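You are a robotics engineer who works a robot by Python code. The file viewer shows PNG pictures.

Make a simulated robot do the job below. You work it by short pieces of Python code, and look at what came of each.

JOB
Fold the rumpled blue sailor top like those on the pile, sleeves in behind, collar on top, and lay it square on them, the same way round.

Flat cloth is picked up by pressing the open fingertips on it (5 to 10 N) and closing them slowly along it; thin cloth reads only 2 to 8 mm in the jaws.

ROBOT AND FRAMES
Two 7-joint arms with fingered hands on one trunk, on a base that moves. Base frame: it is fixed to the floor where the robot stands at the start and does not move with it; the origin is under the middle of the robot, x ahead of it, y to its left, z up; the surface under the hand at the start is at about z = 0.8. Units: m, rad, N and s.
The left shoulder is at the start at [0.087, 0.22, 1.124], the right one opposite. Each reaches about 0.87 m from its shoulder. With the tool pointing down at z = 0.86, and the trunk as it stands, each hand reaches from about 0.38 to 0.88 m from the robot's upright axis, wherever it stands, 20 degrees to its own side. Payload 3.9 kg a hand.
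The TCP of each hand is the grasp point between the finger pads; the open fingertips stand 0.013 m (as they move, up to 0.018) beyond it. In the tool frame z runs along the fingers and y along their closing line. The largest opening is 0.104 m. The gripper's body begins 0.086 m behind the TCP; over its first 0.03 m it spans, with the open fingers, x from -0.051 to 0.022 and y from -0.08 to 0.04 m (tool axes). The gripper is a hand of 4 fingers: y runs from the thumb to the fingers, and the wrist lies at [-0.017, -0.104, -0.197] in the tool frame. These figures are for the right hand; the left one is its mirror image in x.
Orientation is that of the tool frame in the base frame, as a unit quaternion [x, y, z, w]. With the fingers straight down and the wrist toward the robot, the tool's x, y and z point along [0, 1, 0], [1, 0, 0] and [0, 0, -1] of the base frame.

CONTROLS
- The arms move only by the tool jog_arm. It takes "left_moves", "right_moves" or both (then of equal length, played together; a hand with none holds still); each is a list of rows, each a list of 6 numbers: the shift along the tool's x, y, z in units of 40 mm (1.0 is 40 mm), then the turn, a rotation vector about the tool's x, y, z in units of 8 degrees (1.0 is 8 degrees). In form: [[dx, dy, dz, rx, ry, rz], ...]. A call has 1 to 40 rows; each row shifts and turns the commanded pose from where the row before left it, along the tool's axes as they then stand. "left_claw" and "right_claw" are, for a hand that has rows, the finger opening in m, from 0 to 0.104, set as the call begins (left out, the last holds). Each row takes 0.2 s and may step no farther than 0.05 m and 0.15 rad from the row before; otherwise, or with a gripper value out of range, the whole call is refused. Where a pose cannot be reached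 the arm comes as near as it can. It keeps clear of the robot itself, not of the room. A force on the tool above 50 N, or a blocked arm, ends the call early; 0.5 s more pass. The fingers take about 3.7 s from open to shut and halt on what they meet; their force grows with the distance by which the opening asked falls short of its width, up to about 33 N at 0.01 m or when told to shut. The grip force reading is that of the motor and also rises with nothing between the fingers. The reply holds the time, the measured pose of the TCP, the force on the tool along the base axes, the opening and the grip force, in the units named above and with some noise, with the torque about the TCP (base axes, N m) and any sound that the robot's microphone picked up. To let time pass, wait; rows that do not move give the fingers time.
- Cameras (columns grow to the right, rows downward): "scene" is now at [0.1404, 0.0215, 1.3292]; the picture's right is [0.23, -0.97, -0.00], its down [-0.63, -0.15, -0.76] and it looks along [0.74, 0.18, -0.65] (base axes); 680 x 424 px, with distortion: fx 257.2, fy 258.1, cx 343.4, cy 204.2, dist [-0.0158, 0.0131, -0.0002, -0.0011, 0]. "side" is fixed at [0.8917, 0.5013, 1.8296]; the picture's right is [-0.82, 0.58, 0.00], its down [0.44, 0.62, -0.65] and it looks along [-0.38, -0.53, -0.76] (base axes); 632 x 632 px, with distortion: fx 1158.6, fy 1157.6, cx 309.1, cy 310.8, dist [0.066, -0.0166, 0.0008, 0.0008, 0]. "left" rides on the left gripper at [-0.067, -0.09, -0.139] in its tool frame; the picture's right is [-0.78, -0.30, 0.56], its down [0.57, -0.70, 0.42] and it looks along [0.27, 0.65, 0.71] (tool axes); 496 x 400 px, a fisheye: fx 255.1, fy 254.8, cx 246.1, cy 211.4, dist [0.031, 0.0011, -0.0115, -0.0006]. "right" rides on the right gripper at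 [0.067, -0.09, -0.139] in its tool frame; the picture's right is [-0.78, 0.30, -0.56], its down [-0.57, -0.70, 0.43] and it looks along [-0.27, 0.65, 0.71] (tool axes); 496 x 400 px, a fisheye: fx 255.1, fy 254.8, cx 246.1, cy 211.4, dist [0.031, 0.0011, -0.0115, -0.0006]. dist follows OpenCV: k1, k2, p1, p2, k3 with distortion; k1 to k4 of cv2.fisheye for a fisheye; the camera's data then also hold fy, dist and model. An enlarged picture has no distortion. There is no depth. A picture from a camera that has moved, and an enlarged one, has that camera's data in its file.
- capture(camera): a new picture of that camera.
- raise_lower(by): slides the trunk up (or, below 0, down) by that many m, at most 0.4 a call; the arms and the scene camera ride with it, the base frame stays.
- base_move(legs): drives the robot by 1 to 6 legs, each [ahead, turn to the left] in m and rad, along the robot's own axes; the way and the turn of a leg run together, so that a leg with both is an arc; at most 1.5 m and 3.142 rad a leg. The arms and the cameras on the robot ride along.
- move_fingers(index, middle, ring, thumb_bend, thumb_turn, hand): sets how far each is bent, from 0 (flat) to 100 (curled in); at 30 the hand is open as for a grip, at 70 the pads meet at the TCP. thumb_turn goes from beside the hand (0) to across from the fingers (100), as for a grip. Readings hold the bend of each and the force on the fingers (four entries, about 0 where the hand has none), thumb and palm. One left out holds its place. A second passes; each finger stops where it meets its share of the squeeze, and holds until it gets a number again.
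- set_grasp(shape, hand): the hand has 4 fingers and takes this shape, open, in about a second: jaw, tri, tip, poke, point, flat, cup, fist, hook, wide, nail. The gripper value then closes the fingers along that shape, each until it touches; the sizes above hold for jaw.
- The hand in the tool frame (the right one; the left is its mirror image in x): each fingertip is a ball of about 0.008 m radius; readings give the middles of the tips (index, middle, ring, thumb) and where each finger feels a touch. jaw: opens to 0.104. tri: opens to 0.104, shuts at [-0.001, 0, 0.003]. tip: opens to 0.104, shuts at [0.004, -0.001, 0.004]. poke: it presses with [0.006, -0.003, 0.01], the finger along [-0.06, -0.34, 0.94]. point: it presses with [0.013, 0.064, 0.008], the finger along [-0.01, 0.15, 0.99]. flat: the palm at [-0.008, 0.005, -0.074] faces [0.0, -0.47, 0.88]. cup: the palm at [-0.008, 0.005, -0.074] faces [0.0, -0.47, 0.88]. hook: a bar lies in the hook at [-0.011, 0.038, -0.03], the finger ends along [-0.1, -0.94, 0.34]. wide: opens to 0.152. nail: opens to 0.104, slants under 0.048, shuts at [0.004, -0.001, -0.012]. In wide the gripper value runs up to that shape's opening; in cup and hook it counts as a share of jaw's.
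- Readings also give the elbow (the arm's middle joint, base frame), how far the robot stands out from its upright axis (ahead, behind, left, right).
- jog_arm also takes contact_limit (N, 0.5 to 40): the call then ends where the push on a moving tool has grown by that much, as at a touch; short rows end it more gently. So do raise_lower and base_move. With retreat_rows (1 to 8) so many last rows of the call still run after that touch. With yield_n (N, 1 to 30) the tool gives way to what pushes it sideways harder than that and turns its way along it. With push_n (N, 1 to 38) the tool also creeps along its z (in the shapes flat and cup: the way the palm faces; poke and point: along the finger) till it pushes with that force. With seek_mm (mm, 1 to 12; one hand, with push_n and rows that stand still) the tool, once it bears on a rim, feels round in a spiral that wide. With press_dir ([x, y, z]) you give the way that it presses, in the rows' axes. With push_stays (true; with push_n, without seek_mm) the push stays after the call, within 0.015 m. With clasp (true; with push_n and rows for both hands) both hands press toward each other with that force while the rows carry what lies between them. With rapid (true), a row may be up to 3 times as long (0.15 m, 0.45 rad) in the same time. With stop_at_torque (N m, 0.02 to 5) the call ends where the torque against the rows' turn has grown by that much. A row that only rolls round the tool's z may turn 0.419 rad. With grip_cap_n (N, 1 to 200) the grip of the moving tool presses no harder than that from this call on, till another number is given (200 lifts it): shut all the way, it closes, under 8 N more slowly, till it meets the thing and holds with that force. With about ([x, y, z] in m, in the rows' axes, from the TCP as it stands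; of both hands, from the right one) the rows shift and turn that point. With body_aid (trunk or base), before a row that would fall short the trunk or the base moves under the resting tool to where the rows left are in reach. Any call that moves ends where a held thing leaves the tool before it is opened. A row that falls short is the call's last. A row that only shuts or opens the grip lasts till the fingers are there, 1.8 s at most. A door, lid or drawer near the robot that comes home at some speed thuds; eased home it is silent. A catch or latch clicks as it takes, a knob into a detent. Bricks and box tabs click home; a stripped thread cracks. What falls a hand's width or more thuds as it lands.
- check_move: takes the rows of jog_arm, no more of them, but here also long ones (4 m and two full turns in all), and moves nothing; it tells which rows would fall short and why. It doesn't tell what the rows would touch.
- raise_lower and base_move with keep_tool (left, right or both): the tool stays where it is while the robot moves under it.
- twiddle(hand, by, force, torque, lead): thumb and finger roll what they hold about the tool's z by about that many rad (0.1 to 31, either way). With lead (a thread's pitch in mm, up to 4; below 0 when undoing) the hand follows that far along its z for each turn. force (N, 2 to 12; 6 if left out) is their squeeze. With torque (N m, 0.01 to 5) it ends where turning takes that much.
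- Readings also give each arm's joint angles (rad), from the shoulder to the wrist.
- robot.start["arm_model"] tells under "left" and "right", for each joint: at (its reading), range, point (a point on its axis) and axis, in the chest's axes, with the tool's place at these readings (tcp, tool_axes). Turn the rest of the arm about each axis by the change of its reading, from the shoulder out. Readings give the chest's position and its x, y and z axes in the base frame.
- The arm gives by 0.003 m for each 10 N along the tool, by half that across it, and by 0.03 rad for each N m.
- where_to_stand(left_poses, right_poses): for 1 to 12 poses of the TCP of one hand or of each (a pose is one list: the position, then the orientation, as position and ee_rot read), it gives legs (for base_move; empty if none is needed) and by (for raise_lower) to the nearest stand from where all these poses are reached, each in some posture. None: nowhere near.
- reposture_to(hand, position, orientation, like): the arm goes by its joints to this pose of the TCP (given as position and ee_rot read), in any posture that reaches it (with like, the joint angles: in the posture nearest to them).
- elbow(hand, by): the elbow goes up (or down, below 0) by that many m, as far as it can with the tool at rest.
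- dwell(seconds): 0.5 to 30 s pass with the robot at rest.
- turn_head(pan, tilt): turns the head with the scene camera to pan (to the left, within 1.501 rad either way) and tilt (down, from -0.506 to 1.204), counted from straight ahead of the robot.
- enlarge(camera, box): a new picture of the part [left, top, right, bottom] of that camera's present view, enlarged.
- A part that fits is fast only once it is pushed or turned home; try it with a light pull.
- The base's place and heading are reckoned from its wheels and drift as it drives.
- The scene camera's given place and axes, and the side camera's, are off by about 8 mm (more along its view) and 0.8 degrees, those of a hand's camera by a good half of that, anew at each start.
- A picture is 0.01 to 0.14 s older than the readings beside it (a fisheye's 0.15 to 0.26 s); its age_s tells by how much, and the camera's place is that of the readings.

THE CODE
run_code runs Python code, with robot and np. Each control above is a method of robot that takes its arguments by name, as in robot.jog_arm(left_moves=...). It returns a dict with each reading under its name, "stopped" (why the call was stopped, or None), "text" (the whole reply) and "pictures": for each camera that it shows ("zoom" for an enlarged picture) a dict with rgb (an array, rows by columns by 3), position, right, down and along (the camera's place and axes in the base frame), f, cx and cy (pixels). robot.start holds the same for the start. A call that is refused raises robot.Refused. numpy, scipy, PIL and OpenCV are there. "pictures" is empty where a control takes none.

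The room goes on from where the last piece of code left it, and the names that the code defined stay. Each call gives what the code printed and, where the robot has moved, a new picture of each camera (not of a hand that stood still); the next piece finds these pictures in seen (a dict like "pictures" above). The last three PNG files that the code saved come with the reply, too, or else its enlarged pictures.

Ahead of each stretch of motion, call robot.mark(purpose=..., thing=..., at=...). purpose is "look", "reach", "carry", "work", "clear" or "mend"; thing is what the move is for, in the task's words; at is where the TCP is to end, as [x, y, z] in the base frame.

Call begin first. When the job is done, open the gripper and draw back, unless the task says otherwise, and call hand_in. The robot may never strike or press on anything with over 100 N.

Request:
begin()

```text
The code runs in /workdir/runs/start0.
time_s: 0.0
left_position: [0.5677, 0.1577, 1.0585]
left_ee_rot: [0.706, 0.708, -0.004, -0.003]
left_force: [0.0, 0.0, 0.0]
left_ft_torque: [0.0, 0.0, 0.0]
left_gripper_width: 0.1037
left_gripper_force: 0.1
left_shape: jaw
left_bend: [30.0, 30.0, 30.0, 30.0, 98.0]
left_finger forces: [0.0, 0.1, 0.0, 0.0, 0.1, 0.0]
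left_fingertips: [[-0.0127, 0.0595, 0.0027], [0.0111, 0.06, 0.0047], [0.0351, 0.0602, 0.0002], [-0.0008, -0.0601, 0.001]]
left_joint angles: [1.019, 1.073, -0.593, 2.143, 1.047, -1.695, 1.065]
left_elbow: [0.2869, 0.4291, 1.0911]
right_position: [0.5412, -0.2709, 1.0996]
right_ee_rot: [0.705, 0.709, 0.001, 0.002]
right_force: [0.0, 0.0, 0.0]
right_ft_torque: [0.0, 0.0, 0.0]
right_gripper_width: 0.1037
right_gripper_force: 0.1
right_shape: jaw
right_bend: [30.0, 30.0, 30.0, 30.0, 98.0]
right_finger forces: [0.0, 0.0, 0.0, 0.1, 0.0, 0.0]
right_fingertips: [[0.0125, 0.0592, 0.0031], [-0.0112, 0.0599, 0.0044], [-0.0353, 0.0594, 0.0008], [0.0003, -0.06, 0.001]]
right_joint angles: [1.002, 1.557, -0.483, 1.815, -1.669, 1.428, -2.606]
right_elbow: [0.188, -0.489, 1.1721]
trunk travel left (down, up): [-0.567, 0.373]
robot x, y, heading: [0.0003, -0.001, -0.0]
stands out: [0.64, 0.24, 0.5, 0.56]
chest position: [0.0, -0.0002, 1.1145]
chest axes: [[1.0, 0.0, -0.0002], [0.0, 1.0, 0.0], [0.0002, 0.0, 1.0]]
head pan, tilt: [0.237, 0.707]
at 0 s; pictures: scene, right, left, side
```

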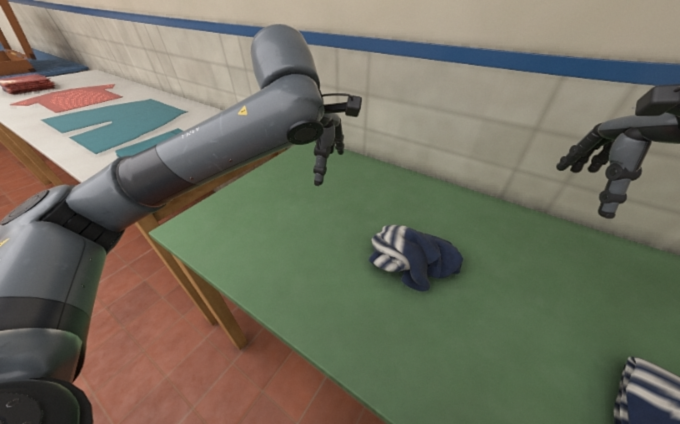

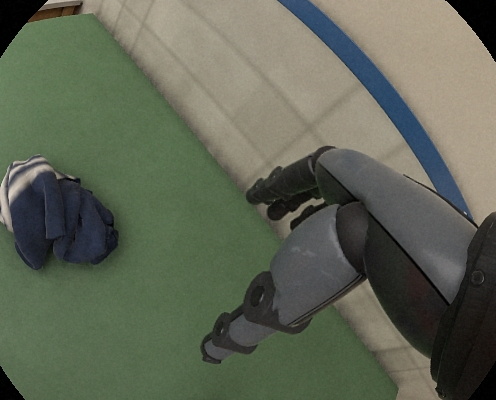

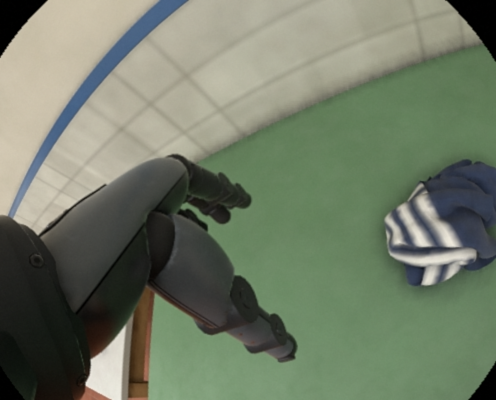

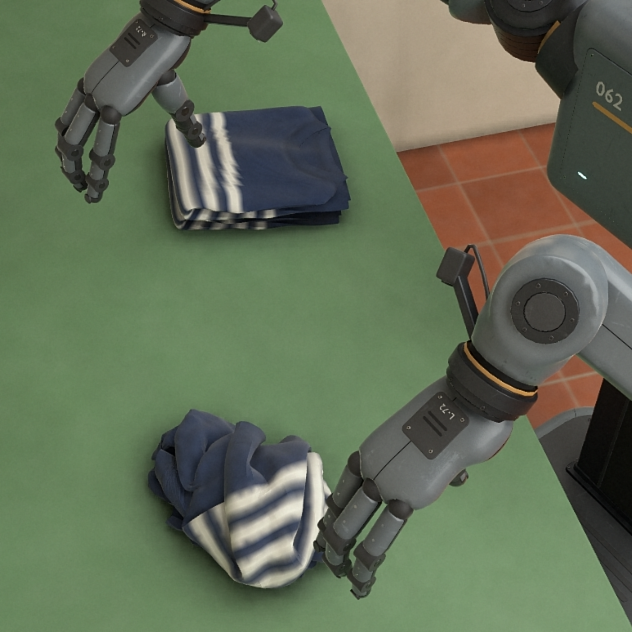

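```python
from PIL import Image
import cv2, json
print(robot.start.keys())
print({k:(v if k!='rgb' else v.shape) for k,v in robot.start['pictures']['side'].items()})
print(robot.start['arm_model'])
a=robot.enlarge(camera='side', box=[140,70,380,260])
Image.fromarray(a['pictures']['zoom']['rgb']).save('z1.png')
b=robot.enlarge(camera='side', box=[120,380,360,620])
Image.fromarray(b['pictures']['zoom']['rgb']).save('z2.png')
c=robot.enlarge(camera='scene', box=[350,200,490,310])
Image.fromarray(c['pictures']['zoom']['rgb']).save('z3.png')
print({k:(v if k!='rgb' else v.shape) for k,v in c['pictures']['zoom'].items()})
```

```text
dict_keys(['stopped', 'text', 'time_s', 'left_position', 'left_ee_rot', 'left_force', 'left_ft_torque', 'left_gripper_width', 'left_gripper_force', 'left_shape', 'left_bend', 'left_finger forces', 'left_fingertips', 'left_joint angles', 'left_elbow', 'right_position', 'right_ee_rot', 'right_force', 'right_ft_torque', 'right_gripper_width', 'right_gripper_force', 'right_shape', 'right_bend', 'right_finger forces', 'right_fingertips', 'right_joint angles', 'right_elbow', 'trunk travel left (down, up)', 'robot x, y, heading', 'stands out', 'chest position', 'chest axes', 'head pan, tilt', 'pictures', 'arm_model'])
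{'position': array([0.8917, 0.5013, 1.8296]), 'right': array([-0.8153,  0.579 ,  0.    ]), 'down': array([ 0.438 ,  0.6168, -0.654 ]), 'along': array([-0.3787, -0.5332, -0.7565]), 'f': 1158.6, 'cx': 309.1, 'cy': 310.8, 'fy': 1157.6, 'dist': array([ 0.066 , -0.0166,  0.0008,  0.0008,  0.    ]), 'model': 'radial', 'age_s': 0.055, 'rgb': (632, 632, 3)}
{'left': {'at': [1.01892, 1.07338, -0.59254, 2.14257, 1.04685, -1.69419, 1.06483], 'range': [[-1.15192, 2.96706], [-0.40143, 2.56563], [-2.56563, 2.56563], [0.03491, 2.51327], [-2.86234, 2.86234], [-2.00713, 2.00713], [-3.00197, 3.00197]], 'point': [[0.0698, 0.1536, 0.0001], [0.0873, 0.2202, 0.0094], [0.1401, 0.2877, -0.0038], [0.2864, 0.4294, -0.0237], [0.3484, 0.3458, 0.0204], [0.4647, 0.1749, 0.1419], [0.4974, 0.1749, 0.0976]], 'axis': [[0.0001, -0.9554, -0.2955], [0.5241, -0.2516, 0.8137], [-0.6094, -0.7782, 0.1519], [0.2009, -0.3368, -0.9199], [-0.3153, 0.8668, -0.3862], [-0.7026, -0.4868, -0.519], [-0.5942, 0.0002, 0.8043]], 'slides': [False, False, False, False, False, False, False], 'tcp': [0.5673, 0.158, -0.0556], 'tool_axes': [[-0.0018, 1.0, -0.0016], [1.0, 0.0018, -0.0095], [-0.0095, -0.0017, -1.0]]}, 'right': {'at': [1.00164, 1.55666, -0.48328, 1.81479, -1.66819, 1.42716, -2.60525], 'range': [[-1.15192, 2.96706], [-0.40143, 2.56563], [-2.56563, 2.56563], [0.03491, 2.51327], [-2.86234, 2.86234], [-2.00713, 2.00713], [-3.00197, 3.00197]], 'point': [[0.0698, -0.1535, 0.0001], [0.0871, -0.2202, 0.0091], [0.1097, -0.3033, 0.0197], [0.1877, -0.4886, 0.0576], [0.2843, -0.4586, 0.108], [0.4355, -0.2876, 0.1816], [0.4688, -0.2875, 0.1379]], 'axis': [[-0.0001, -0.9553, 0.2956], [-0.5387, -0.249, -0.8049], [0.2602, -0.9578, 0.1221], [-0.4592, -0.0115, 0.8882], [0.7613, 0.5101, 0.4002], [-0.4109, 0.8571, -0.3108], [0.6054, 0.0016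, -0.7959]], 'slides': [False, False, False, False, False, False, False], 'tcp': [0.5407, -0.2706, -0.0145], 'tool_axes': [[-0.0048, 1.0, -0.0016], [1.0, 0.0048, 0.0045], [0.0045, -0.0016, -1.0]]}}
{'position': array([0.1404, 0.0215, 1.3292]), 'right': array([ 2.344e-01, -9.721e-01, -1.000e-04]), 'down': array([-0.6313, -0.1522, -0.7605]), 'along': array([ 0.7393,  0.1783, -0.6494]), 'f': 987.6, 'cx': 43.8, 'cy': 15.9, 'age_s': 0.026, 'rgb': (423, 680, 3)}
at 0 s; pictures: z1.png, z2.png, z3.png
```

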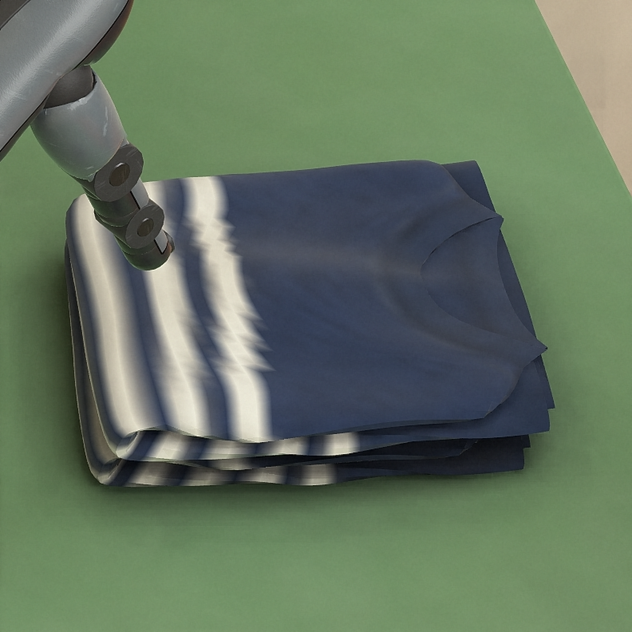

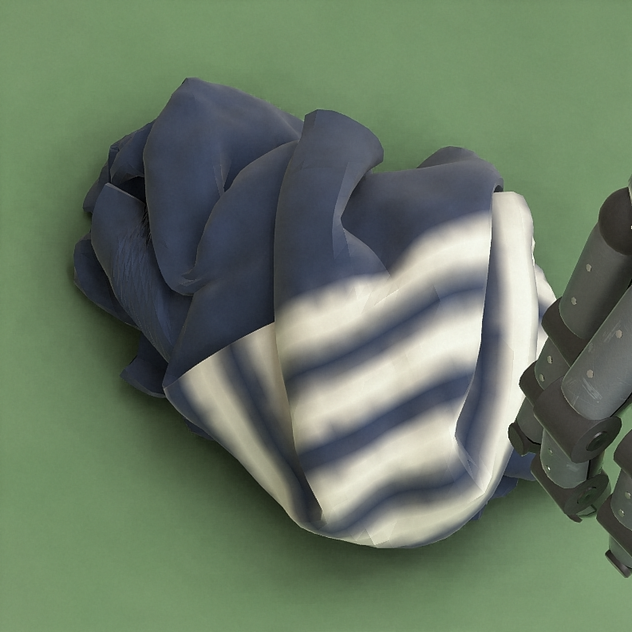

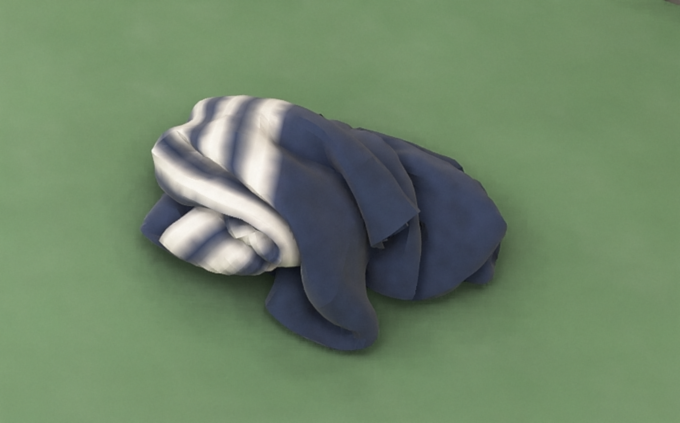

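```python
from scipy.spatial.transform import Rotation as Rot
def proj(cam,P):
    P=np.atleast_2d(np.asarray(P,float)); d=P-np.asarray(cam['position'])
    X=d@np.asarray(cam['right']);Y=d@np.asarray(cam['down']);Z=d@np.asarray(cam['along'])
    f=cam['f'];fy=cam.get('fy',f);dist=cam.get('dist',None);model=cam.get('model',None)
    if dist is not None and len(dist)==4:
        r=np.hypot(X,Y);th=np.arctan2(r,Z);k=dist
        td=th*(1+k[0]*th**2+k[1]*th**4+k[2]*th**6+k[3]*th**8)
        s=td/np.maximum(r,1e-9);x=X*s;y=Y*s
        bad=th>1.35
    else:
        bad=Z<0.02
        Zs=np.where(bad,1,Z);x=X/Zs;y=Y/Zs
        if dist is not None:
            k1,k2,p1,p2,k3=dist;r2=x*x+y*y;g=1+k1*r2+k2*r2**2+k3*r2**3
            bad=bad|(r2>4)
            x,y=x*g+2*p1*x*y+p2*(r2+2*x*x),y*g+p1*(r2+2*y*y)+2*p2*x*y
    uv=np.stack([f*x+cam['cx'],fy*y+cam['cy']],1);uv[bad]=-1e4
    return uv
def ray(cam,u,v):
    f=cam['f'];fy=cam.get('fy',f);dist=cam.get('dist',None)
    K=np.array([[f,0,cam['cx']],[0,fy,cam['cy']],[0,0,1.]])
    p=np.array([[[u,v]]],float)
    if dist is None: x,y=(u-cam['cx'])/f,(v-cam['cy'])/fy
    elif len(dist)==4: x,y=cv2.fisheye.undistortPoints(p,K,np.asarray(dist,float))[0,0]
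    else: x,y=cv2.undistortPoints(p,K,np.asarray(dist,float))[0,0]
    d=x*np.asarray(cam['right'])+y*np.asarray(cam['down'])+np.asarray(cam['along'])
    return np.asarray(cam['position'],float),d/np.linalg.norm(d)
def onz(cam,u,v,z=0.8):
    o,d=ray(cam,u,v);return o+d*(z-o[2])/d[2]
def tri(*obs):
    A=np.zeros((3,3));b=np.zeros(3);R=[]
    for cam,u,v in obs:
        o,d=ray(cam,u,v);M=np.eye(3)-np.outer(d,d);A+=M;b+=M@o;R.append((o,M))
    p=np.linalg.solve(A,b);return p,[float(np.linalg.norm(M@(p-o))) for o,M in R]
def ortho(cam,xr=(0.25,1.0),yr=(-0.7,0.6),z=0.8,s=700,grid=0.1,gain=1.0):
    W=int((yr[1]-yr[0])*s);H=int((xr[1]-xr[0])*s)
    yy=yr[1]-(np.arange(W)+.5)/s;xx=xr[1]-(np.arange(H)+.5)/s
    Y,X=np.meshgrid(yy,xx);P=np.stack([X.ravel(),Y.ravel(),np.full(X.size,z)],1)
    uv=proj(cam,P).reshape(H,W,2).astype(np.float32)
    im=cv2.remap(np.ascontiguousarray(cam['rgb']),uv[...,0],uv[...,1],cv2.INTER_CUBIC)
    if gain!=1: im=(255*(im/255.)**(1/gain)).astype(np.uint8)
    if grid:
        ov=im.copy()
        for x in np.arange(np.ceil(xr[0]/grid-1e-6)*grid,xr[1],grid):
            r=int((xr[1]-x)*s);cv2.line(ov,(0,r),(W,r),(255,255,0),1);cv2.putText(im,'%.2f'%x,(2,r-2),0,0.4,(255,255,255),1);cv2.putText(ov,'%.2f'%x,(2,r-2),0,0.4,(255,255,255),1)
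        for y in np.arange(np.ceil(yr[0]/grid-1e-6)*grid,yr[1],grid):
            c=int((yr[1]-y)*s);cv2.line(ov,(c,0),(c,H),(255,255,0),1);cv2.putText(im,'%.2f'%y,(c+2,12),0,0.4,(255,255,255),1);cv2.putText(ov,'%.2f'%y,(c+2,12),0,0.4,(255,255,255),1)
        im=cv2.addWeighted(im,0.7,ov,0.3,0)
    return im
def save(im,n): Image.fromarray(im).save(n)
S=robot.start['pictures']
save(ortho(S['scene'],xr=(0.1,1.1),yr=(-0.8,0.8),s=600),'o1.png')
save(ortho(S['side'],xr=(0.1,1.1),yr=(-0.8,0.8),s=600),'o2.png')
save(ortho(S['right'],xr=(0.1,1.1),yr=(-0.8,0.8),s=600),'o3.png')
```

```text
at 0 s; pictures: o1.png, o2.png, o3.png
```

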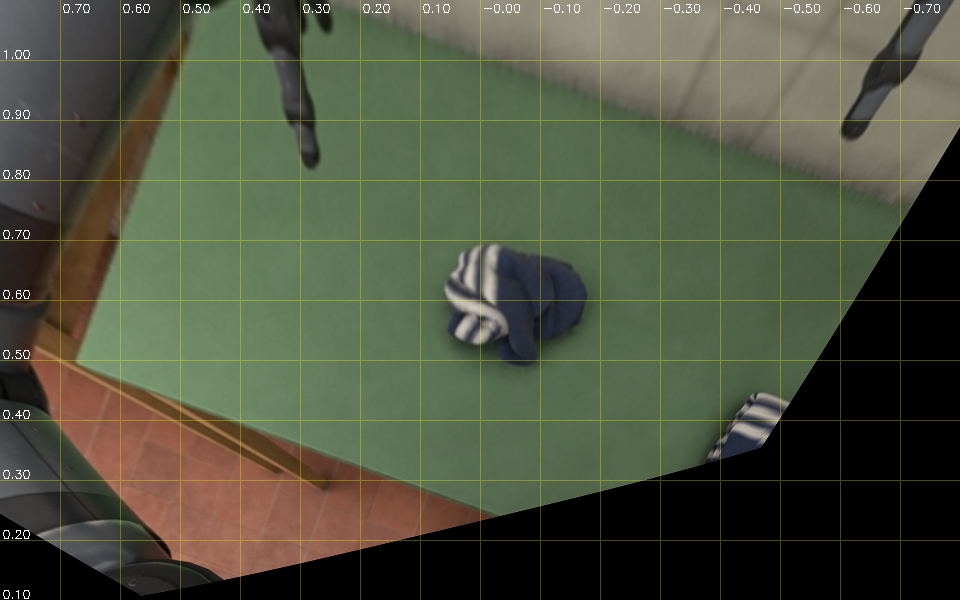

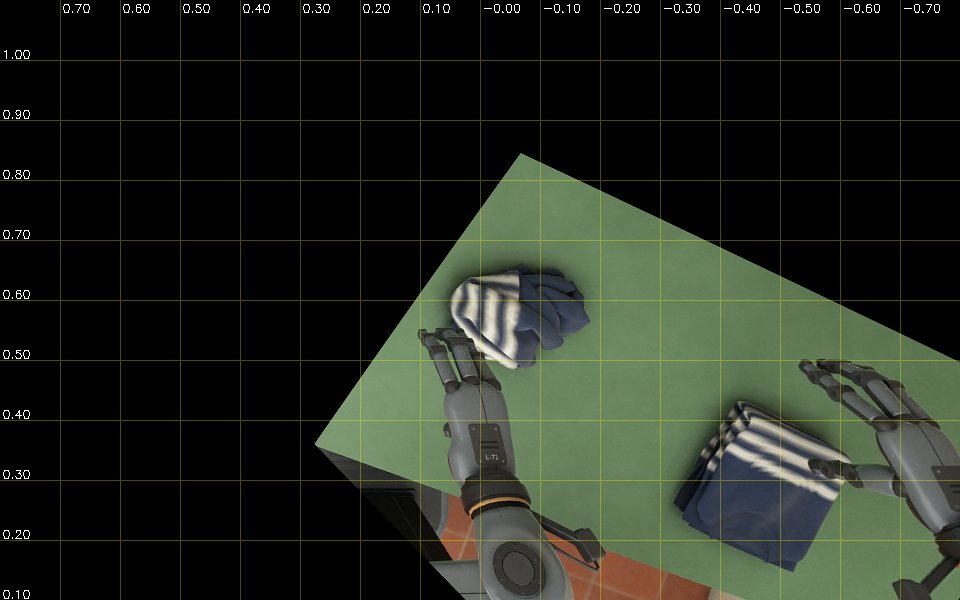

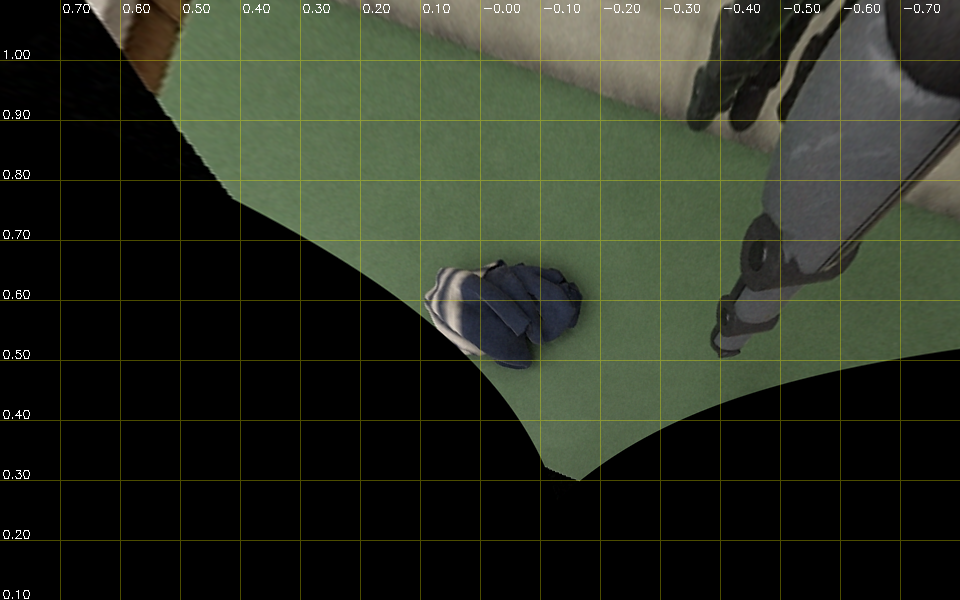

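```python
def gam(im,g=1.6): return (255*(im/255.)**(1/g)).astype(np.uint8)
def zoom(cam,box,n=None,g=1.5):
    z=robot.enlarge(camera=cam,box=[int(b) for b in box])['pictures']['zoom']
    if n: save(gam(z['rgb'],g),n)
    return z
zr=zoom('right',[0,140,150,290],'z1.png')
zl=zoom('left',[370,150,496,290],'z2.png')
zs=zoom('scene',[360,215,475,300],'z3.png')
```

```text
at 0 s; pictures: z1.png, z2.png, z3.png
```

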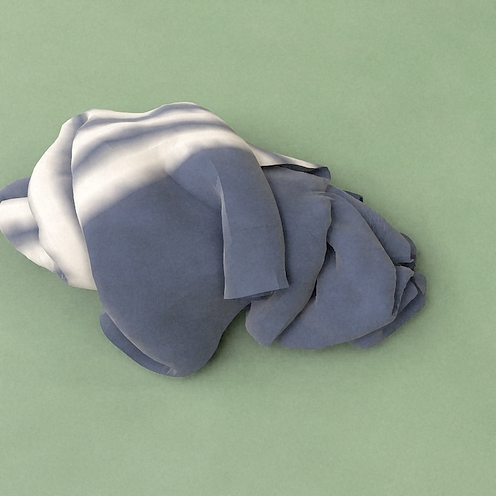

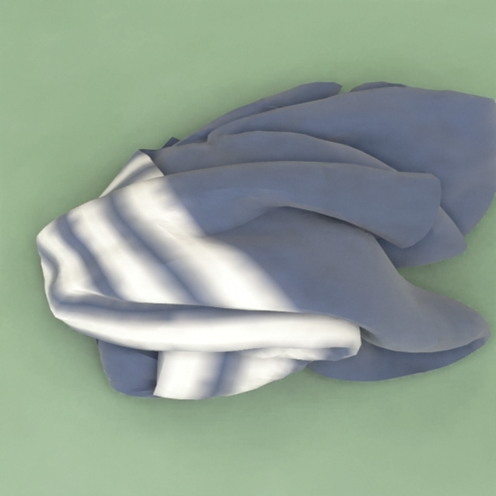

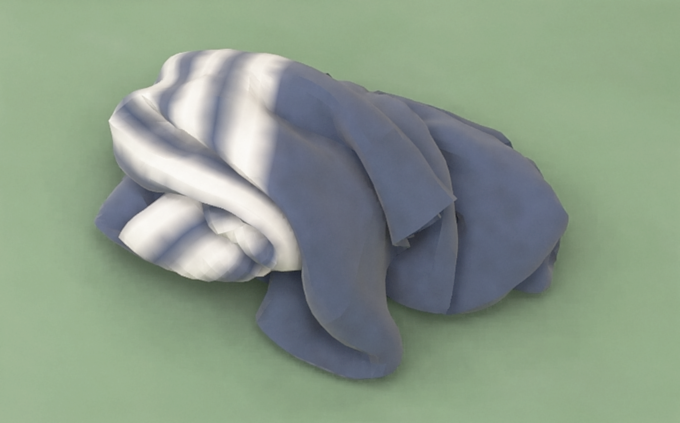

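```python
zs2=zoom('side',[120,380,360,620]); zp=zoom('side',[140,70,380,260])
print('flapA',tri((zs,395,245),(zr,224,298),(zl,410,247),(zs2,383,157)))
print('flapB',tri((zs,455,200),(zr,288,288),(zl,440,178),(zs2,307,112)))
print('flap root',tri((zs,290,63),(zr,250,150),(zl,165,176),(zs2,275,310)))
print('lobe',tri((zs,385,378),(zr,185,377),(zl,487,338)))
print('lobe corner',tri((zs,256,321),(zr,100,316)))
for n,p in dict(foldL=(120,432),foldR=(78,200),shL=(490,418),shR=(440,163),neckL=(547,349),neckR=(502,217),neckF=(420,272),str1=(270,440),str1b=(222,178)).items():
    print(n,onz(zp,*p,z=0.83).round(3))
for n,p in dict(b1=(103,485),b2=(523,468),st=(330,483)).items():
    print(n,onz(zp,*p,z=0.803).round(3))
print(onz(S['scene'],150,235),onz(S['scene'],388,423),onz(S['scene'],400,168),onz(S['scene'],670,252))
print(onz(S['side'],322,0),onz(S['side'],631,628))
```

```text
flapA (array([ 0.53050174, -0.08145126,  0.84545458]), [0.0029391607717549877, 0.003498979711119753, 0.006050949127999471, 0.0061825029049041675])
flapB (array([ 0.54877699, -0.105829  ,  0.86136192]), [0.002473967361907426, 0.002558336376662883, 0.006862676171418099, 0.005620868620507898])
flap root (array([ 0.60997006, -0.02957154,  0.87283566]), [0.0007455482052124233, 0.004136641912157094, 0.007858277101515671, 0.005340278183014927])
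lobe (array([ 0.48594184, -0.08760734,  0.80988637]), [0.0007924294164599388, 0.0016489389743334008, 0.0014174674097628926])
lobe corner (array([ 0.49752839, -0.02908946,  0.81400665]), [0.0012255297893579743, 0.0012255297893580108])
foldL [ 0.42  -0.426  0.83 ]
foldR [ 0.349 -0.582  0.83 ]
shL [ 0.273 -0.334  0.83 ]
shR [ 0.184 -0.5    0.83 ]
neckL [ 0.222 -0.357  0.83 ]
neckR [ 0.183 -0.447  0.83 ]
neckF [ 0.24  -0.437  0.83 ]
str1 [ 0.365 -0.381  0.83 ]
str1b [ 0.281 -0.554  0.83 ]
b1 [ 0.432 -0.426  0.803]
b2 [ 0.263 -0.32   0.803]
st [ 0.344 -0.364  0.803]
[0.48845137 0.65951812 0.8       ] [ 0.23921686 -0.02812478  0.8       ] [0.99829347 0.00723174 0.8       ] [ 0.75629663 -0.70102913  0.8       ]
[-0.00195688 -0.72327686  0.8       ] [0.35796993 0.27324021 0.8       ]
at 0 s; pictures: 008_zoom.png, 009_zoom.png
```

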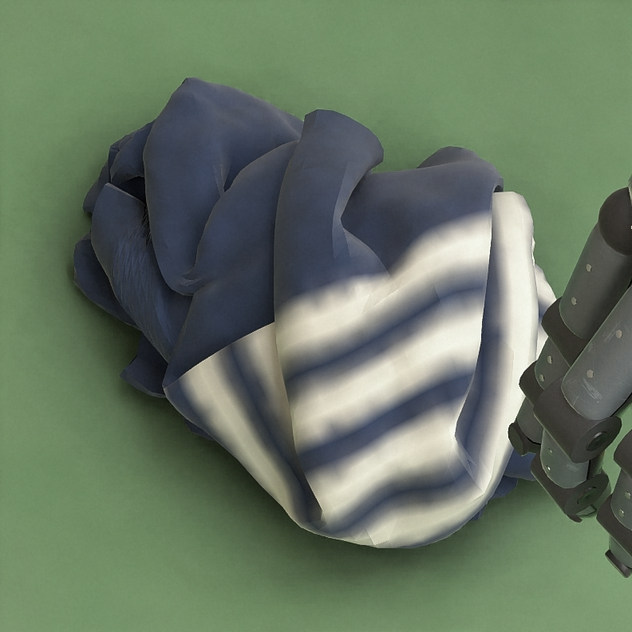

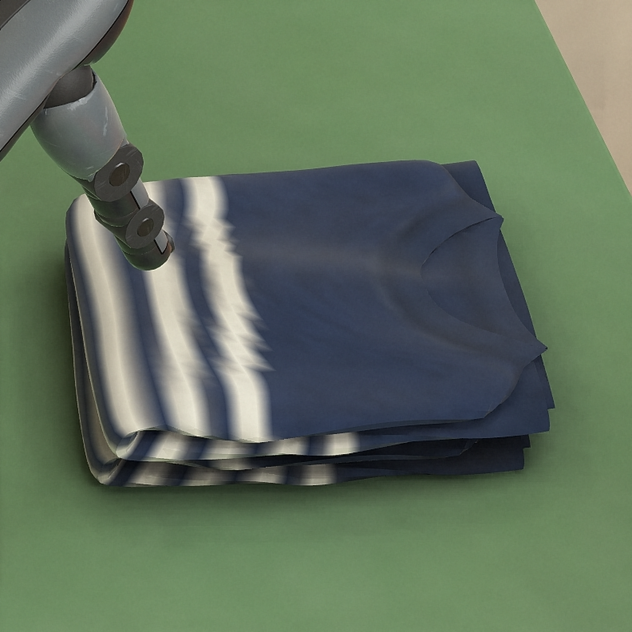

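```python
LAST={'r':robot.start}
def upd(r):
    LAST['r']=r; return r
def st(r=None,hands=('left','right')):
    r=r or LAST['r']
    print('t',r['time_s'],'stopped',r['stopped'])
    for h in hands:
        print(h,np.round(r[h+'_position'],4),'q',r[h+'_ee_rot'],'F',r[h+'_force'],'w',r[h+'_gripper_width'],'gf',r[h+'_gripper_force'],'ff',r[h+'_finger forces'],'j',r[h+'_joint angles'])
robot.mark(purpose='look',thing='the rumpled top and the pile, square to the table',at=[0.587,-0.046,1.058])
r=upd(robot.base_move(legs=[[0,-0.35]]))
r=upd(robot.turn_head(pan=0.0,tilt=0.85))
print(r['text'])
```

```text
time_s: 3.1
left_position: [0.5865, -0.0564, 1.0589]
left_ee_rot: [0.824, 0.567, -0.004, -0.004]
left_force: [0.0, 0.1, -0.2]
left_ft_torque: [-0.03, -0.01, 0.0]
left_gripper_width: 0.1037
left_gripper_force: 0.1
left_shape: jaw
left_bend: [30.0, 30.0, 30.0, 30.0, 98.0]
left_finger forces: [0.0, 0.0, 0.1, 0.0, 0.0, 0.0]
left_fingertips: [[-0.0127, 0.0595, 0.0027], [0.0111, 0.06, 0.0047], [0.0351, 0.0602, 0.0002], [-0.0008, -0.0601, 0.001]]
left_joint angles: [1.019, 1.073, -0.592, 2.142, 1.047, -1.695, 1.065]
left_elbow: [0.4221, 0.2979, 1.091]
right_position: [0.4082, -0.447, 1.0994]
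right_ee_rot: [0.823, 0.568, 0.0, 0.002]
right_force: [0.0, 0.0, 0.0]
right_ft_torque: [-0.01, -0.01, -0.01]
right_gripper_width: 0.1037
right_gripper_force: 0.2
right_shape: jaw
right_bend: [30.0, 30.0, 30.0, 30.0, 98.0]
right_finger forces: [0.0, 0.1, 0.0, 0.0, 0.0, 0.0]
right_fingertips: [[0.0125, 0.0592, 0.0031], [-0.0112, 0.0599, 0.0044], [-0.0358, 0.06, -0.0004], [0.0003, -0.06, 0.001]]
right_joint angles: [1.002, 1.555, -0.483, 1.815, -1.669, 1.428, -2.604]
right_elbow: [0.0, -0.524, 1.1718]
trunk travel left (down, up): [-0.567, 0.373]
robot x, y, heading: [-0.0009, 0.0003, -0.362]
stands out: [0.64, 0.24, 0.5, 0.56]
chest position: [0.0003, -0.0003, 1.1146]
chest axes: [[0.9334, -0.3587, -0.0002], [0.3587, 0.9334, 0.0001], [0.0001, -0.0001, 1.0]]
head pan, tilt: [0.0, 0.85]
at 3 s; pictures: scene, right, left, side
```

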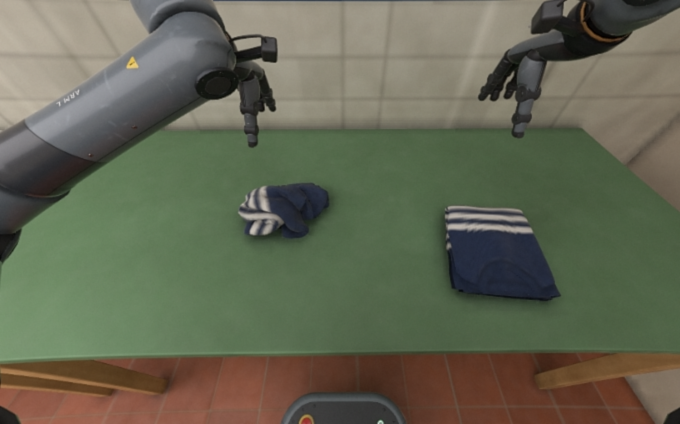

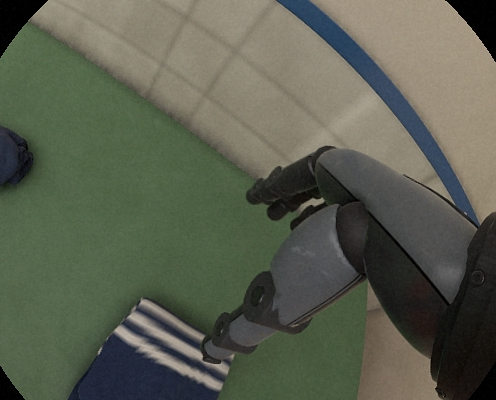

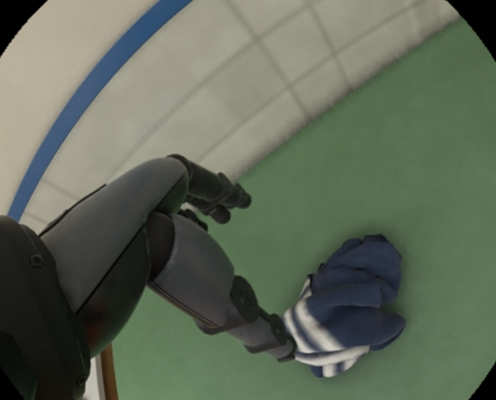

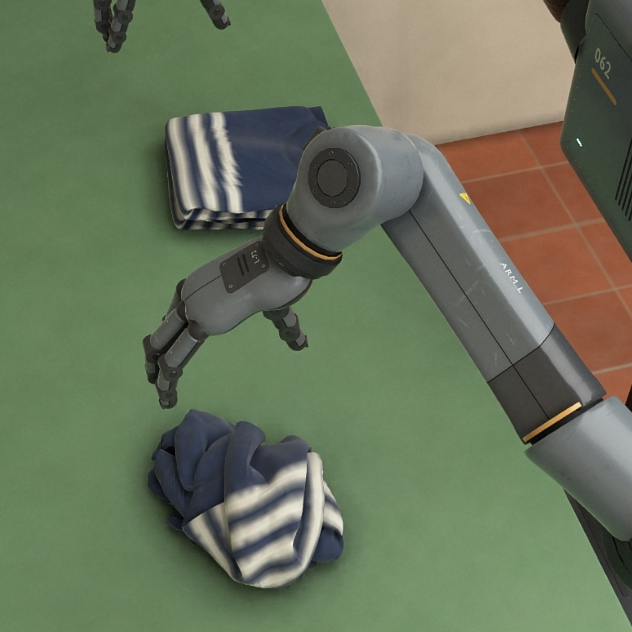

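```python
H=-0.362
RB=Rot.from_euler('z',H).as_matrix()   # table frame -> base frame
def toB(p): return RB@np.asarray(p,float)
def toT(p): return RB.T@np.asarray(p,float)
def camT(c):
    c=dict(c)
    for k in ('position','right','down','along'): c[k]=toT(c[k])
    return c
def cap(name): return camT(robot.capture(camera=name)['pictures'][name])
def zoomT(cam,box,n=None,g=1.5): return camT(zoom(cam,box,n,g))
zs=zoomT('scene',[230,170,340,245],'z1.png')
zl=zoomT('left',[275,225,435,385],'z2.png')
zp=zoomT('scene',[420,195,585,305],'z3.png')
```

```text
at 3 s; pictures: z1.png, z2.png, z3.png
```

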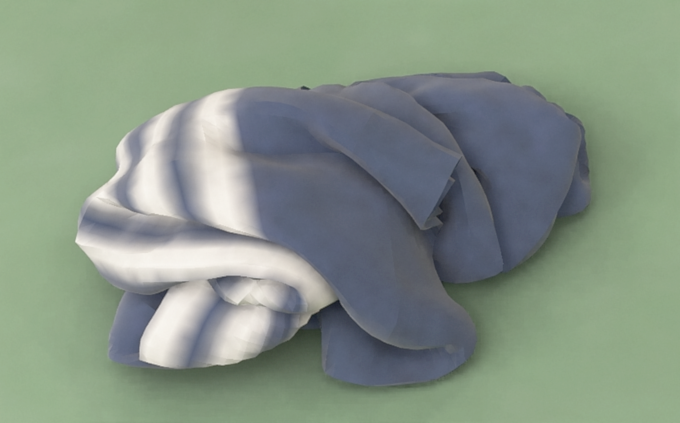

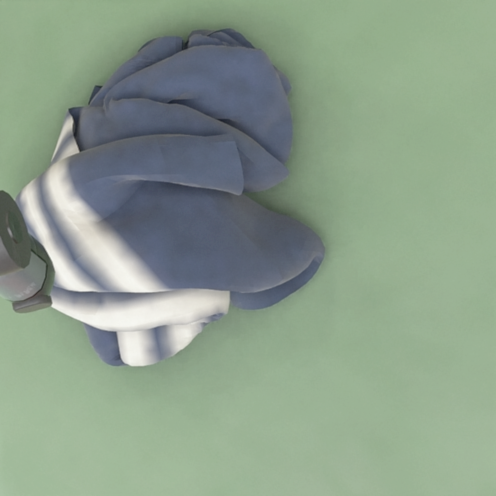

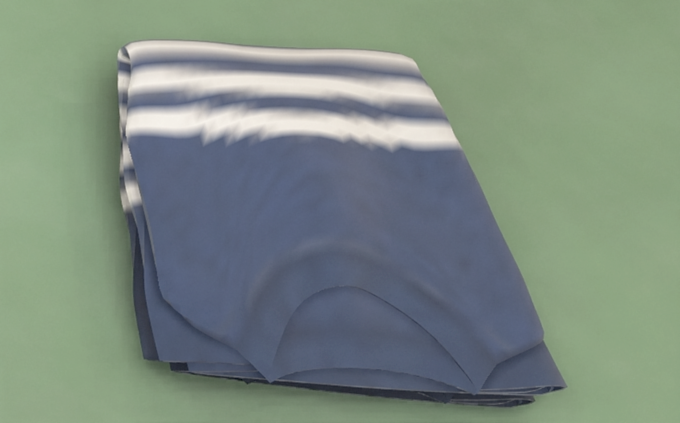

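```python
zsd=zoomT('side',[130,390,360,610],'z1.png')
print('corner',tri((zs,325,377),(zl,240,309)))
print('tip',tri((zs,474,335),(zl,325,250)))
print('stripe edge',tri((zs,262,238),(zl,172,290)))
print('flapA',tri((zs,422,230),(zl,241,194)))
print('flapB',tri((zs,460,155),(zl,235,141)))
print('left blue',tri((zs,110,360),(zl,108,364)))
z4=zoomT('scene',[272,205,318,242],'z2.png',g=2.0)
z5=zoomT('left',[335,270,395,335],'z3.png',g=2.0)
```

```text
corner (array([0.47773169, 0.14090876, 0.81085236]), [0.00047856318130648295, 0.00047856318130640147])
tip (array([0.48690329, 0.08048205, 0.82667069]), [0.001892732557338364, 0.0018927325573384324])
stripe edge (array([0.49574048, 0.15613055, 0.87989788]), [0.00010467377555461958, 0.00010467377555455702])
flapA (array([0.5235989 , 0.10080619, 0.85098088]), [5.037551900736706e-05, 5.0375519007354866e-05])
flapB (array([0.54433384, 0.08530924, 0.8740836 ]), [0.0009163711601924712, 0.000916371160192513])
left blue (array([0.47862778, 0.22661381, 0.8222976 ]), [0.0009494470555072868, 0.0009494470555072778])
at 3 s; pictures: z1.png, z2.png, z3.png
```

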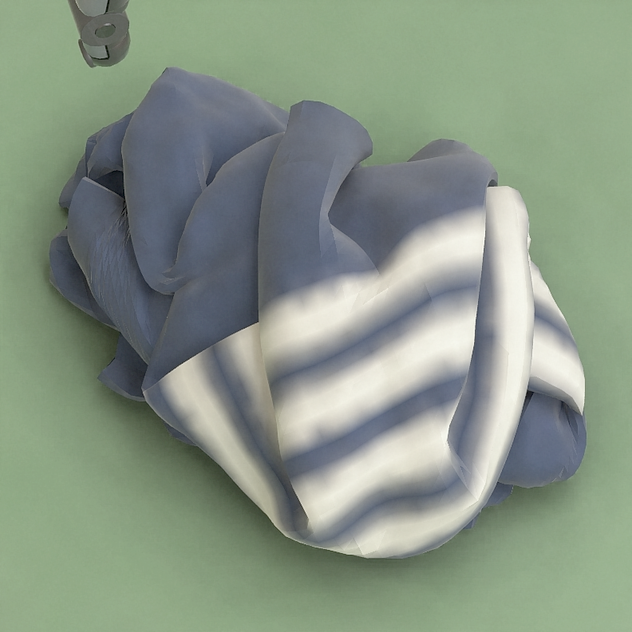

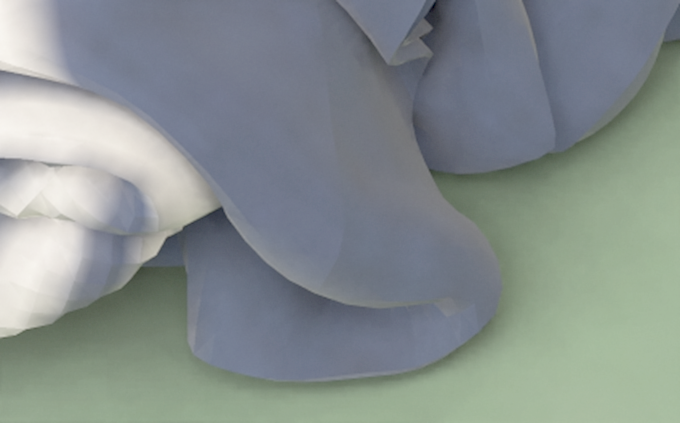

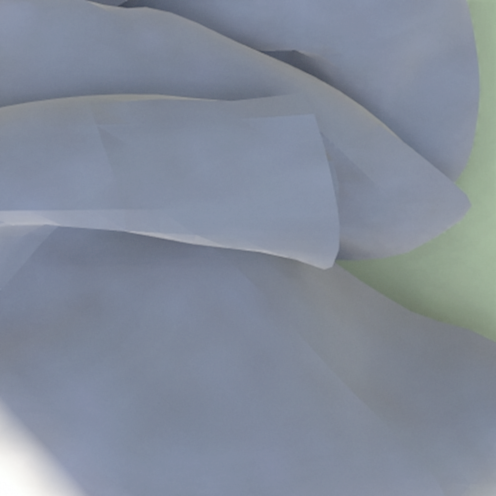

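```python
from scipy.spatial.transform import Slerp
R0=np.array([[0,1,0],[1,0,0],[0,0,-1.]]).T
def ori(yaw=0,pitch=0,roll=0):
    # table frame. yaw about z; pitch: fingers swing forward; roll: about the tool's own z
    return Rot.from_euler('z',yaw,degrees=True).as_matrix()@Rot.from_euler('y',-pitch,degrees=True).as_matrix()@R0@Rot.from_euler('z',roll,degrees=True).as_matrix()
def pose(h):
    r=LAST['r'];return toT(r[h+'_position']),RB.T@Rot.from_quat(r[h+'_ee_rot']).as_matrix()
def path(h,wps,step=0.035,rstep=0.11,n=None,start=None,ease=True,smooth=True):
    p0,Ra=start or pose(h)
    P=[p0];Rs=[Ra]
    for w in wps:
        if isinstance(w,tuple): P.append(np.asarray(w[0],float));Rs.append(w[1] if w[1] is not None else Rs[-1])
        else: P.append(np.asarray(w,float));Rs.append(Rs[-1])
    P=np.array(P);Q=Rot.from_matrix(np.array(Rs))
    seg=np.array([max(np.linalg.norm(P[i+1]-P[i])/step,(Q[i].inv()*Q[i+1]).magnitude()/rstep,1e-3) for i in range(len(P)-1)])
    s=np.r_[0,np.cumsum(seg)]
    if n is None: n=int(np.ceil(s[-1]+(1.5 if ease else 0)))
    w=np.ones(n)
    if ease and n>=4: w[0]=0.5;w[-1]=0.35;w[-2]=0.75
    t=np.r_[0,np.cumsum(w)];t=np.clip(t/t[-1]*s[-1],0,s[-1])
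    Pi=np.stack([np.interp(t,s,P[:,k]) for k in range(3)],1);Qi=Slerp(s,Q)(t)
    return Pi,Qi.as_matrix()
def rows(Pi,Ri):
    out=[]
    for i in range(len(Pi)-1):
        d=Ri[i].T@(Pi[i+1]-Pi[i])/0.04
        r=Rot.from_matrix(Ri[i].T@Ri[i+1]).as_rotvec()/np.radians(8)
        out.append([float(x) for x in np.r_[d,r]])
    return out
def plan(left=None,right=None,n=None,hold=0,**kw):
    W={h:w for h,w in (('left',left),('right',right)) if w is not None}
    if n is None: n=max(len(path(h,w,**kw)[0])-1 for h,w in W.items())
    return {h+'_moves':rows(*path(h,w,n=n,**kw))+[[0.]*6]*hold for h,w in W.items()}
def check(**kw):
    r=robot.check_move(**plan(**kw));print(r['text']);return r
def go(left=None,right=None,n=None,hold=0,step=0.035,rstep=0.11,ease=True,**kw):
    m=plan(left=left,right=right,n=n,hold=hold,step=step,rstep=rstep,ease=ease)
    r=upd(robot.jog_arm(**m,**kw));rep([h for h,w in (('left',left),('right',right)) if w is not None]);return r
def still(hands,n=1,**kw):
    r=upd(robot.jog_arm(**{h+'_moves':[[0.]*6]*n for h in hands},**kw));rep(hands);return r
def rep(hands=('left','right')):
    r=LAST['r'];print('t',r['time_s'],'stopped',r['stopped'])
    for h in hands:
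        p,R=pose(h)
        print(' ',h,p.round(4),'z',R[:,2].round(2),'y',R[:,1].round(2),'F',toT(r[h+'_force']).round(1),'w',r[h+'_gripper_width'],'gf',r[h+'_gripper_force'],'ff',r[h+'_finger forces'],'j',np.round(r[h+'_joint angles'],2),'elb',toT(r[h+'_elbow']).round(2))
def mark(purpose,thing,at): robot.mark(purpose=purpose,thing=thing,at=[float(x) for x in toB(at)])
rep()
g1=np.array([0.543,0.112,0.853])
check(left=[(g1+[0,0,0.06],ori(-25)),g1,g1+[0,0,0.15],([0.55,0.12,1.32],ori(-35,50))])
mark('reach','hem of the rumpled top',g1)
r=go(left=[(g1+[0,0,0.06],ori(-25))],left_claw=0.06)
print(r['text'])
```

```text
t 3.1 stopped None
  left [0.5685 0.155  1.0589] z [-0.01 -0.   -1.  ] y [ 1.   -0.   -0.01] F [-0.   0.1 -0.2] w 0.1037 gf 0.1 ff [0.0, 0.0, 0.1, 0.0, 0.0, 0.0] j [ 1.02  1.07 -0.59  2.14  1.05 -1.7   1.06] elb [0.29 0.43 1.09]
  right [ 0.54   -0.2735  1.0994] z [ 0. -0. -1.] y [ 1. -0.  0.] F [0. 0. 0.] w 0.1037 gf 0.2 ff [0.0, 0.1, 0.0, 0.0, 0.0, 0.0] j [ 1.    1.56 -0.48  1.82 -1.67  1.43 -2.6 ] elb [ 0.19 -0.49  1.17]
every row is in reach
left fingertips at the last pose, as now bent (base frame): [[0.569, -0.122, 1.363], [0.589, -0.11, 1.364], [0.607, -0.094, 1.366], [0.536, -0.051, 1.273]]
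t 5.5 stopped None
  left [0.5437 0.1134 0.9134] z [-0.  0. -1.] y [ 0.91 -0.42 -0.  ] F [ 0.2 -0.2  0. ] w 0.059 gf 0.0 ff [0.1, 0.1, 0.0, 0.0, 0.0, 0.0] j [ 0.71  1.06 -0.72  2.23  0.88 -1.29  0.75] elb [0.25 0.44 1.03]
time_s: 5.5
left_position: [0.5486, -0.0865, 0.9134]
left_ee_rot: [0.926, 0.378, 0.001, -0.002]
left_force: [0.1, -0.2, 0.0]
left_ft_torque: [0.03, 0.02, 0.0]
left_gripper_width: 0.059
left_gripper_force: 0.0
left_shape: jaw
left_bend: [47.0, 47.0, 47.0, 48.0, 99.0]
left_finger forces: [0.1, 0.1, 0.0, 0.0, 0.0, 0.0]
left_fingertips: [[-0.0106, 0.037, 0.0042], [0.0109, 0.0381, 0.0034], [0.033, 0.0386, 0.0001], [-0.0001, -0.0379, 0.0028]]
left_joint angles: [0.71, 1.059, -0.723, 2.234, 0.876, -1.288, 0.75]
left_elbow: [0.3889, 0.3259, 1.0261]
right_position: [0.4087, -0.4467, 1.0991]
right_ee_rot: [0.823, 0.569, 0.0, 0.002]
right_force: [0.4, 0.1, 0.3]
right_ft_torque: [-0.01, 0.07, 0.0]
right_gripper_width: 0.1037
right_gripper_force: 0.1
right_shape: jaw
right_bend: [30.0, 30.0, 30.0, 30.0, 98.0]
right_finger forces: [0.0, 0.0, 0.0, 0.0, 0.0, 0.0]
right_fingertips: [[0.0125, 0.0592, 0.0031], [-0.0112, 0.0599, 0.0044], [-0.0358, 0.06, -0.0004], [0.0003, -0.06, 0.001]]
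right_joint angles: [1.004, 1.553, -0.485, 1.813, -1.67, 1.428, -2.604]
right_elbow: [0.001, -0.524, 1.1717]
left joints allow a turn about the tool's z of: [3.665, -2.094]
trunk travel left (down, up): [-0.567, 0.373]
robot x, y, heading: [-0.0009, 0.0003, -0.362]
stands out: [0.62, 0.24, 0.52, 0.55]
chest position: [0.0002, -0.0002, 1.1146]
chest axes: [[0.9335, -0.3586, 0.0], [0.3586, 0.9335, 0.0001], [0.0, -0.0001, 1.0]]
head pan, tilt: [0.0, 0.85]
at 6 s; pictures: scene, left, side
```

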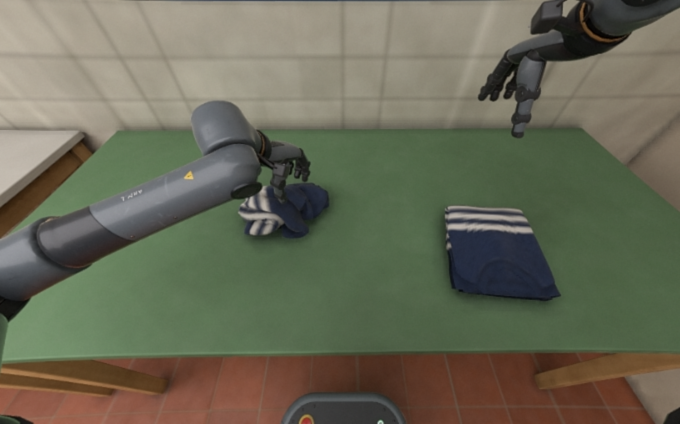

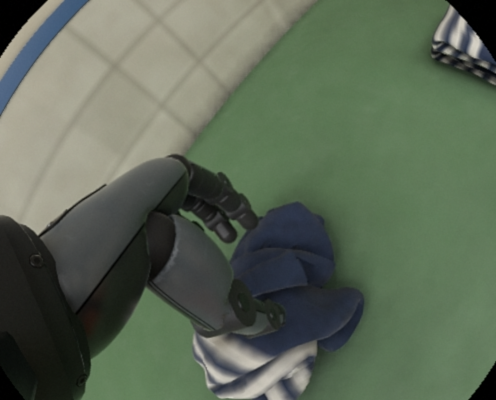

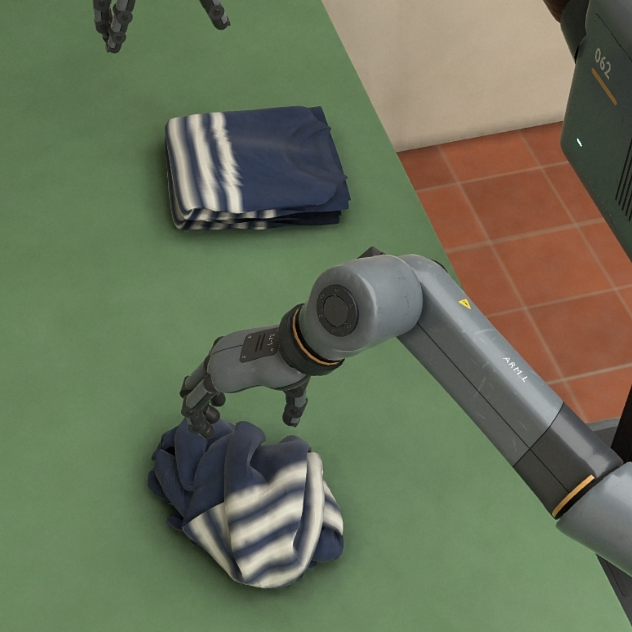

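```python
def tips(h):
    p,R=pose(h);return np.array([p+R@np.array(t) for t in LAST['r'][h+'_fingertips']])
def draw(cam,pts,g=1.5,col=(255,0,0),rad=4):
    im=gam(cam['rgb'],g).copy()
    for u,v in proj(cam,pts):
        if abs(u)<3000 and abs(v)<3000: cv2.circle(im,(int(round(u)),int(round(v))),rad,col,1)
    return im
pts=np.vstack([tips('left'),g1,[0.5236,0.1008,0.851],[0.5443,0.0853,0.874]])
a=zoomT('scene',[240,140,340,240]);save(draw(a,pts),'z1.png')
b=zoomT('side',[160,340,340,520]);save(draw(b,pts),'z2.png')
c=zoomT('left',[190,180,370,360]);save(draw(c,pts),'z3.png')
```

```text
at 6 s; pictures: z1.png, z2.png, z3.png
```

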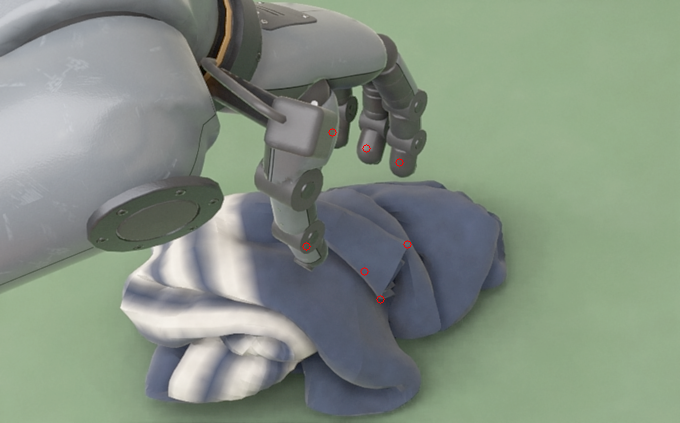

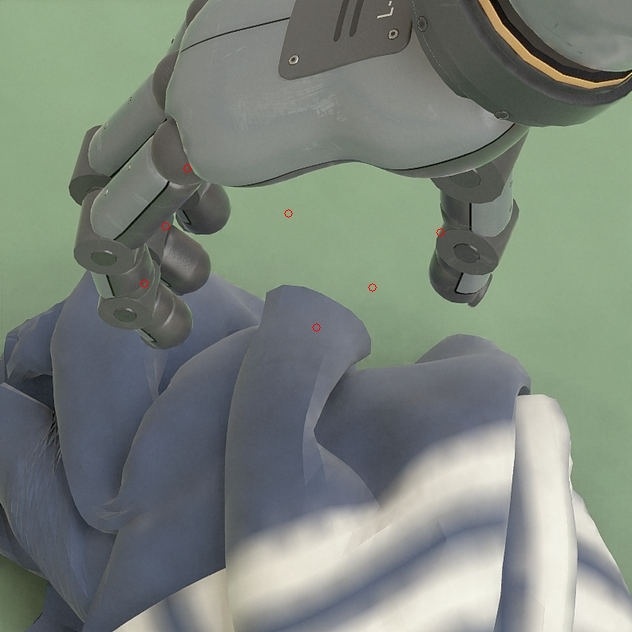

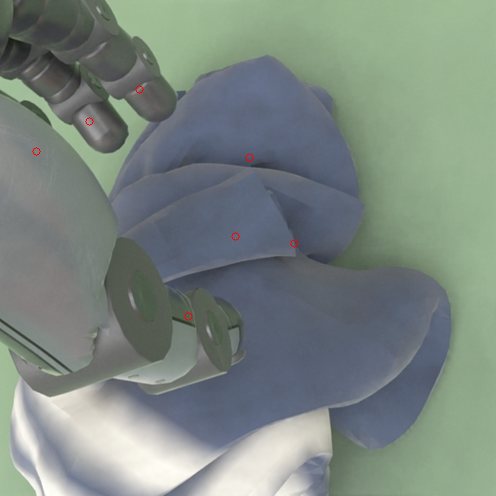

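```python
g1=np.array([0.540,0.113,0.847])
mark('reach','hem of the rumpled top',g1)
go(left=[g1],step=0.025)
still(['left'],2,left_claw=0.0)
mark('work','lift the top by its hem so that it hangs out',[0.55,0.12,1.32])
go(left=[g1+[0,0.01,0.14]],step=0.03)
```

```text
t 7.1 stopped None
  left [0.5398 0.1123 0.847 ] z [-0.    0.01 -1.  ] y [ 0.91 -0.42 -0.  ] F [0.2 0.2 0.9] w 0.0606 gf 0.0 ff [0.0, 0.0, 0.0, 0.1, 0.0, 0.0] j [ 0.61  1.03 -0.83  2.19  0.71 -1.17  0.77] elb [0.23 0.44 1.  ]
t 11.0 stopped None
  left [0.5394 0.1122 0.8468] z [-0.  0. -1.] y [ 0.91 -0.42 -0.  ] F [ 0.6 -0.1  0.2] w 0.0 gf 33.4 ff [0.1, 0.0, 0.1, 0.1, 0.0, 0.1] j [ 0.61  1.03 -0.83  2.2   0.71 -1.17  0.77] elb [0.23 0.44 1.  ]
t 12.9 stopped None
  left [0.5404 0.1235 0.9874] z [-0.  0. -1.] y [ 0.91 -0.42 -0.  ] F [ 0.   0.  -1.2] w 0.0 gf 32.8 ff [0.0, 0.1, 0.0, 0.1, 0.0, 0.0] j [ 0.82  1.11 -0.59  2.26  1.08 -1.4   0.73] elb [0.26 0.45 1.06]
at 13 s; pictures: scene, left, side
```

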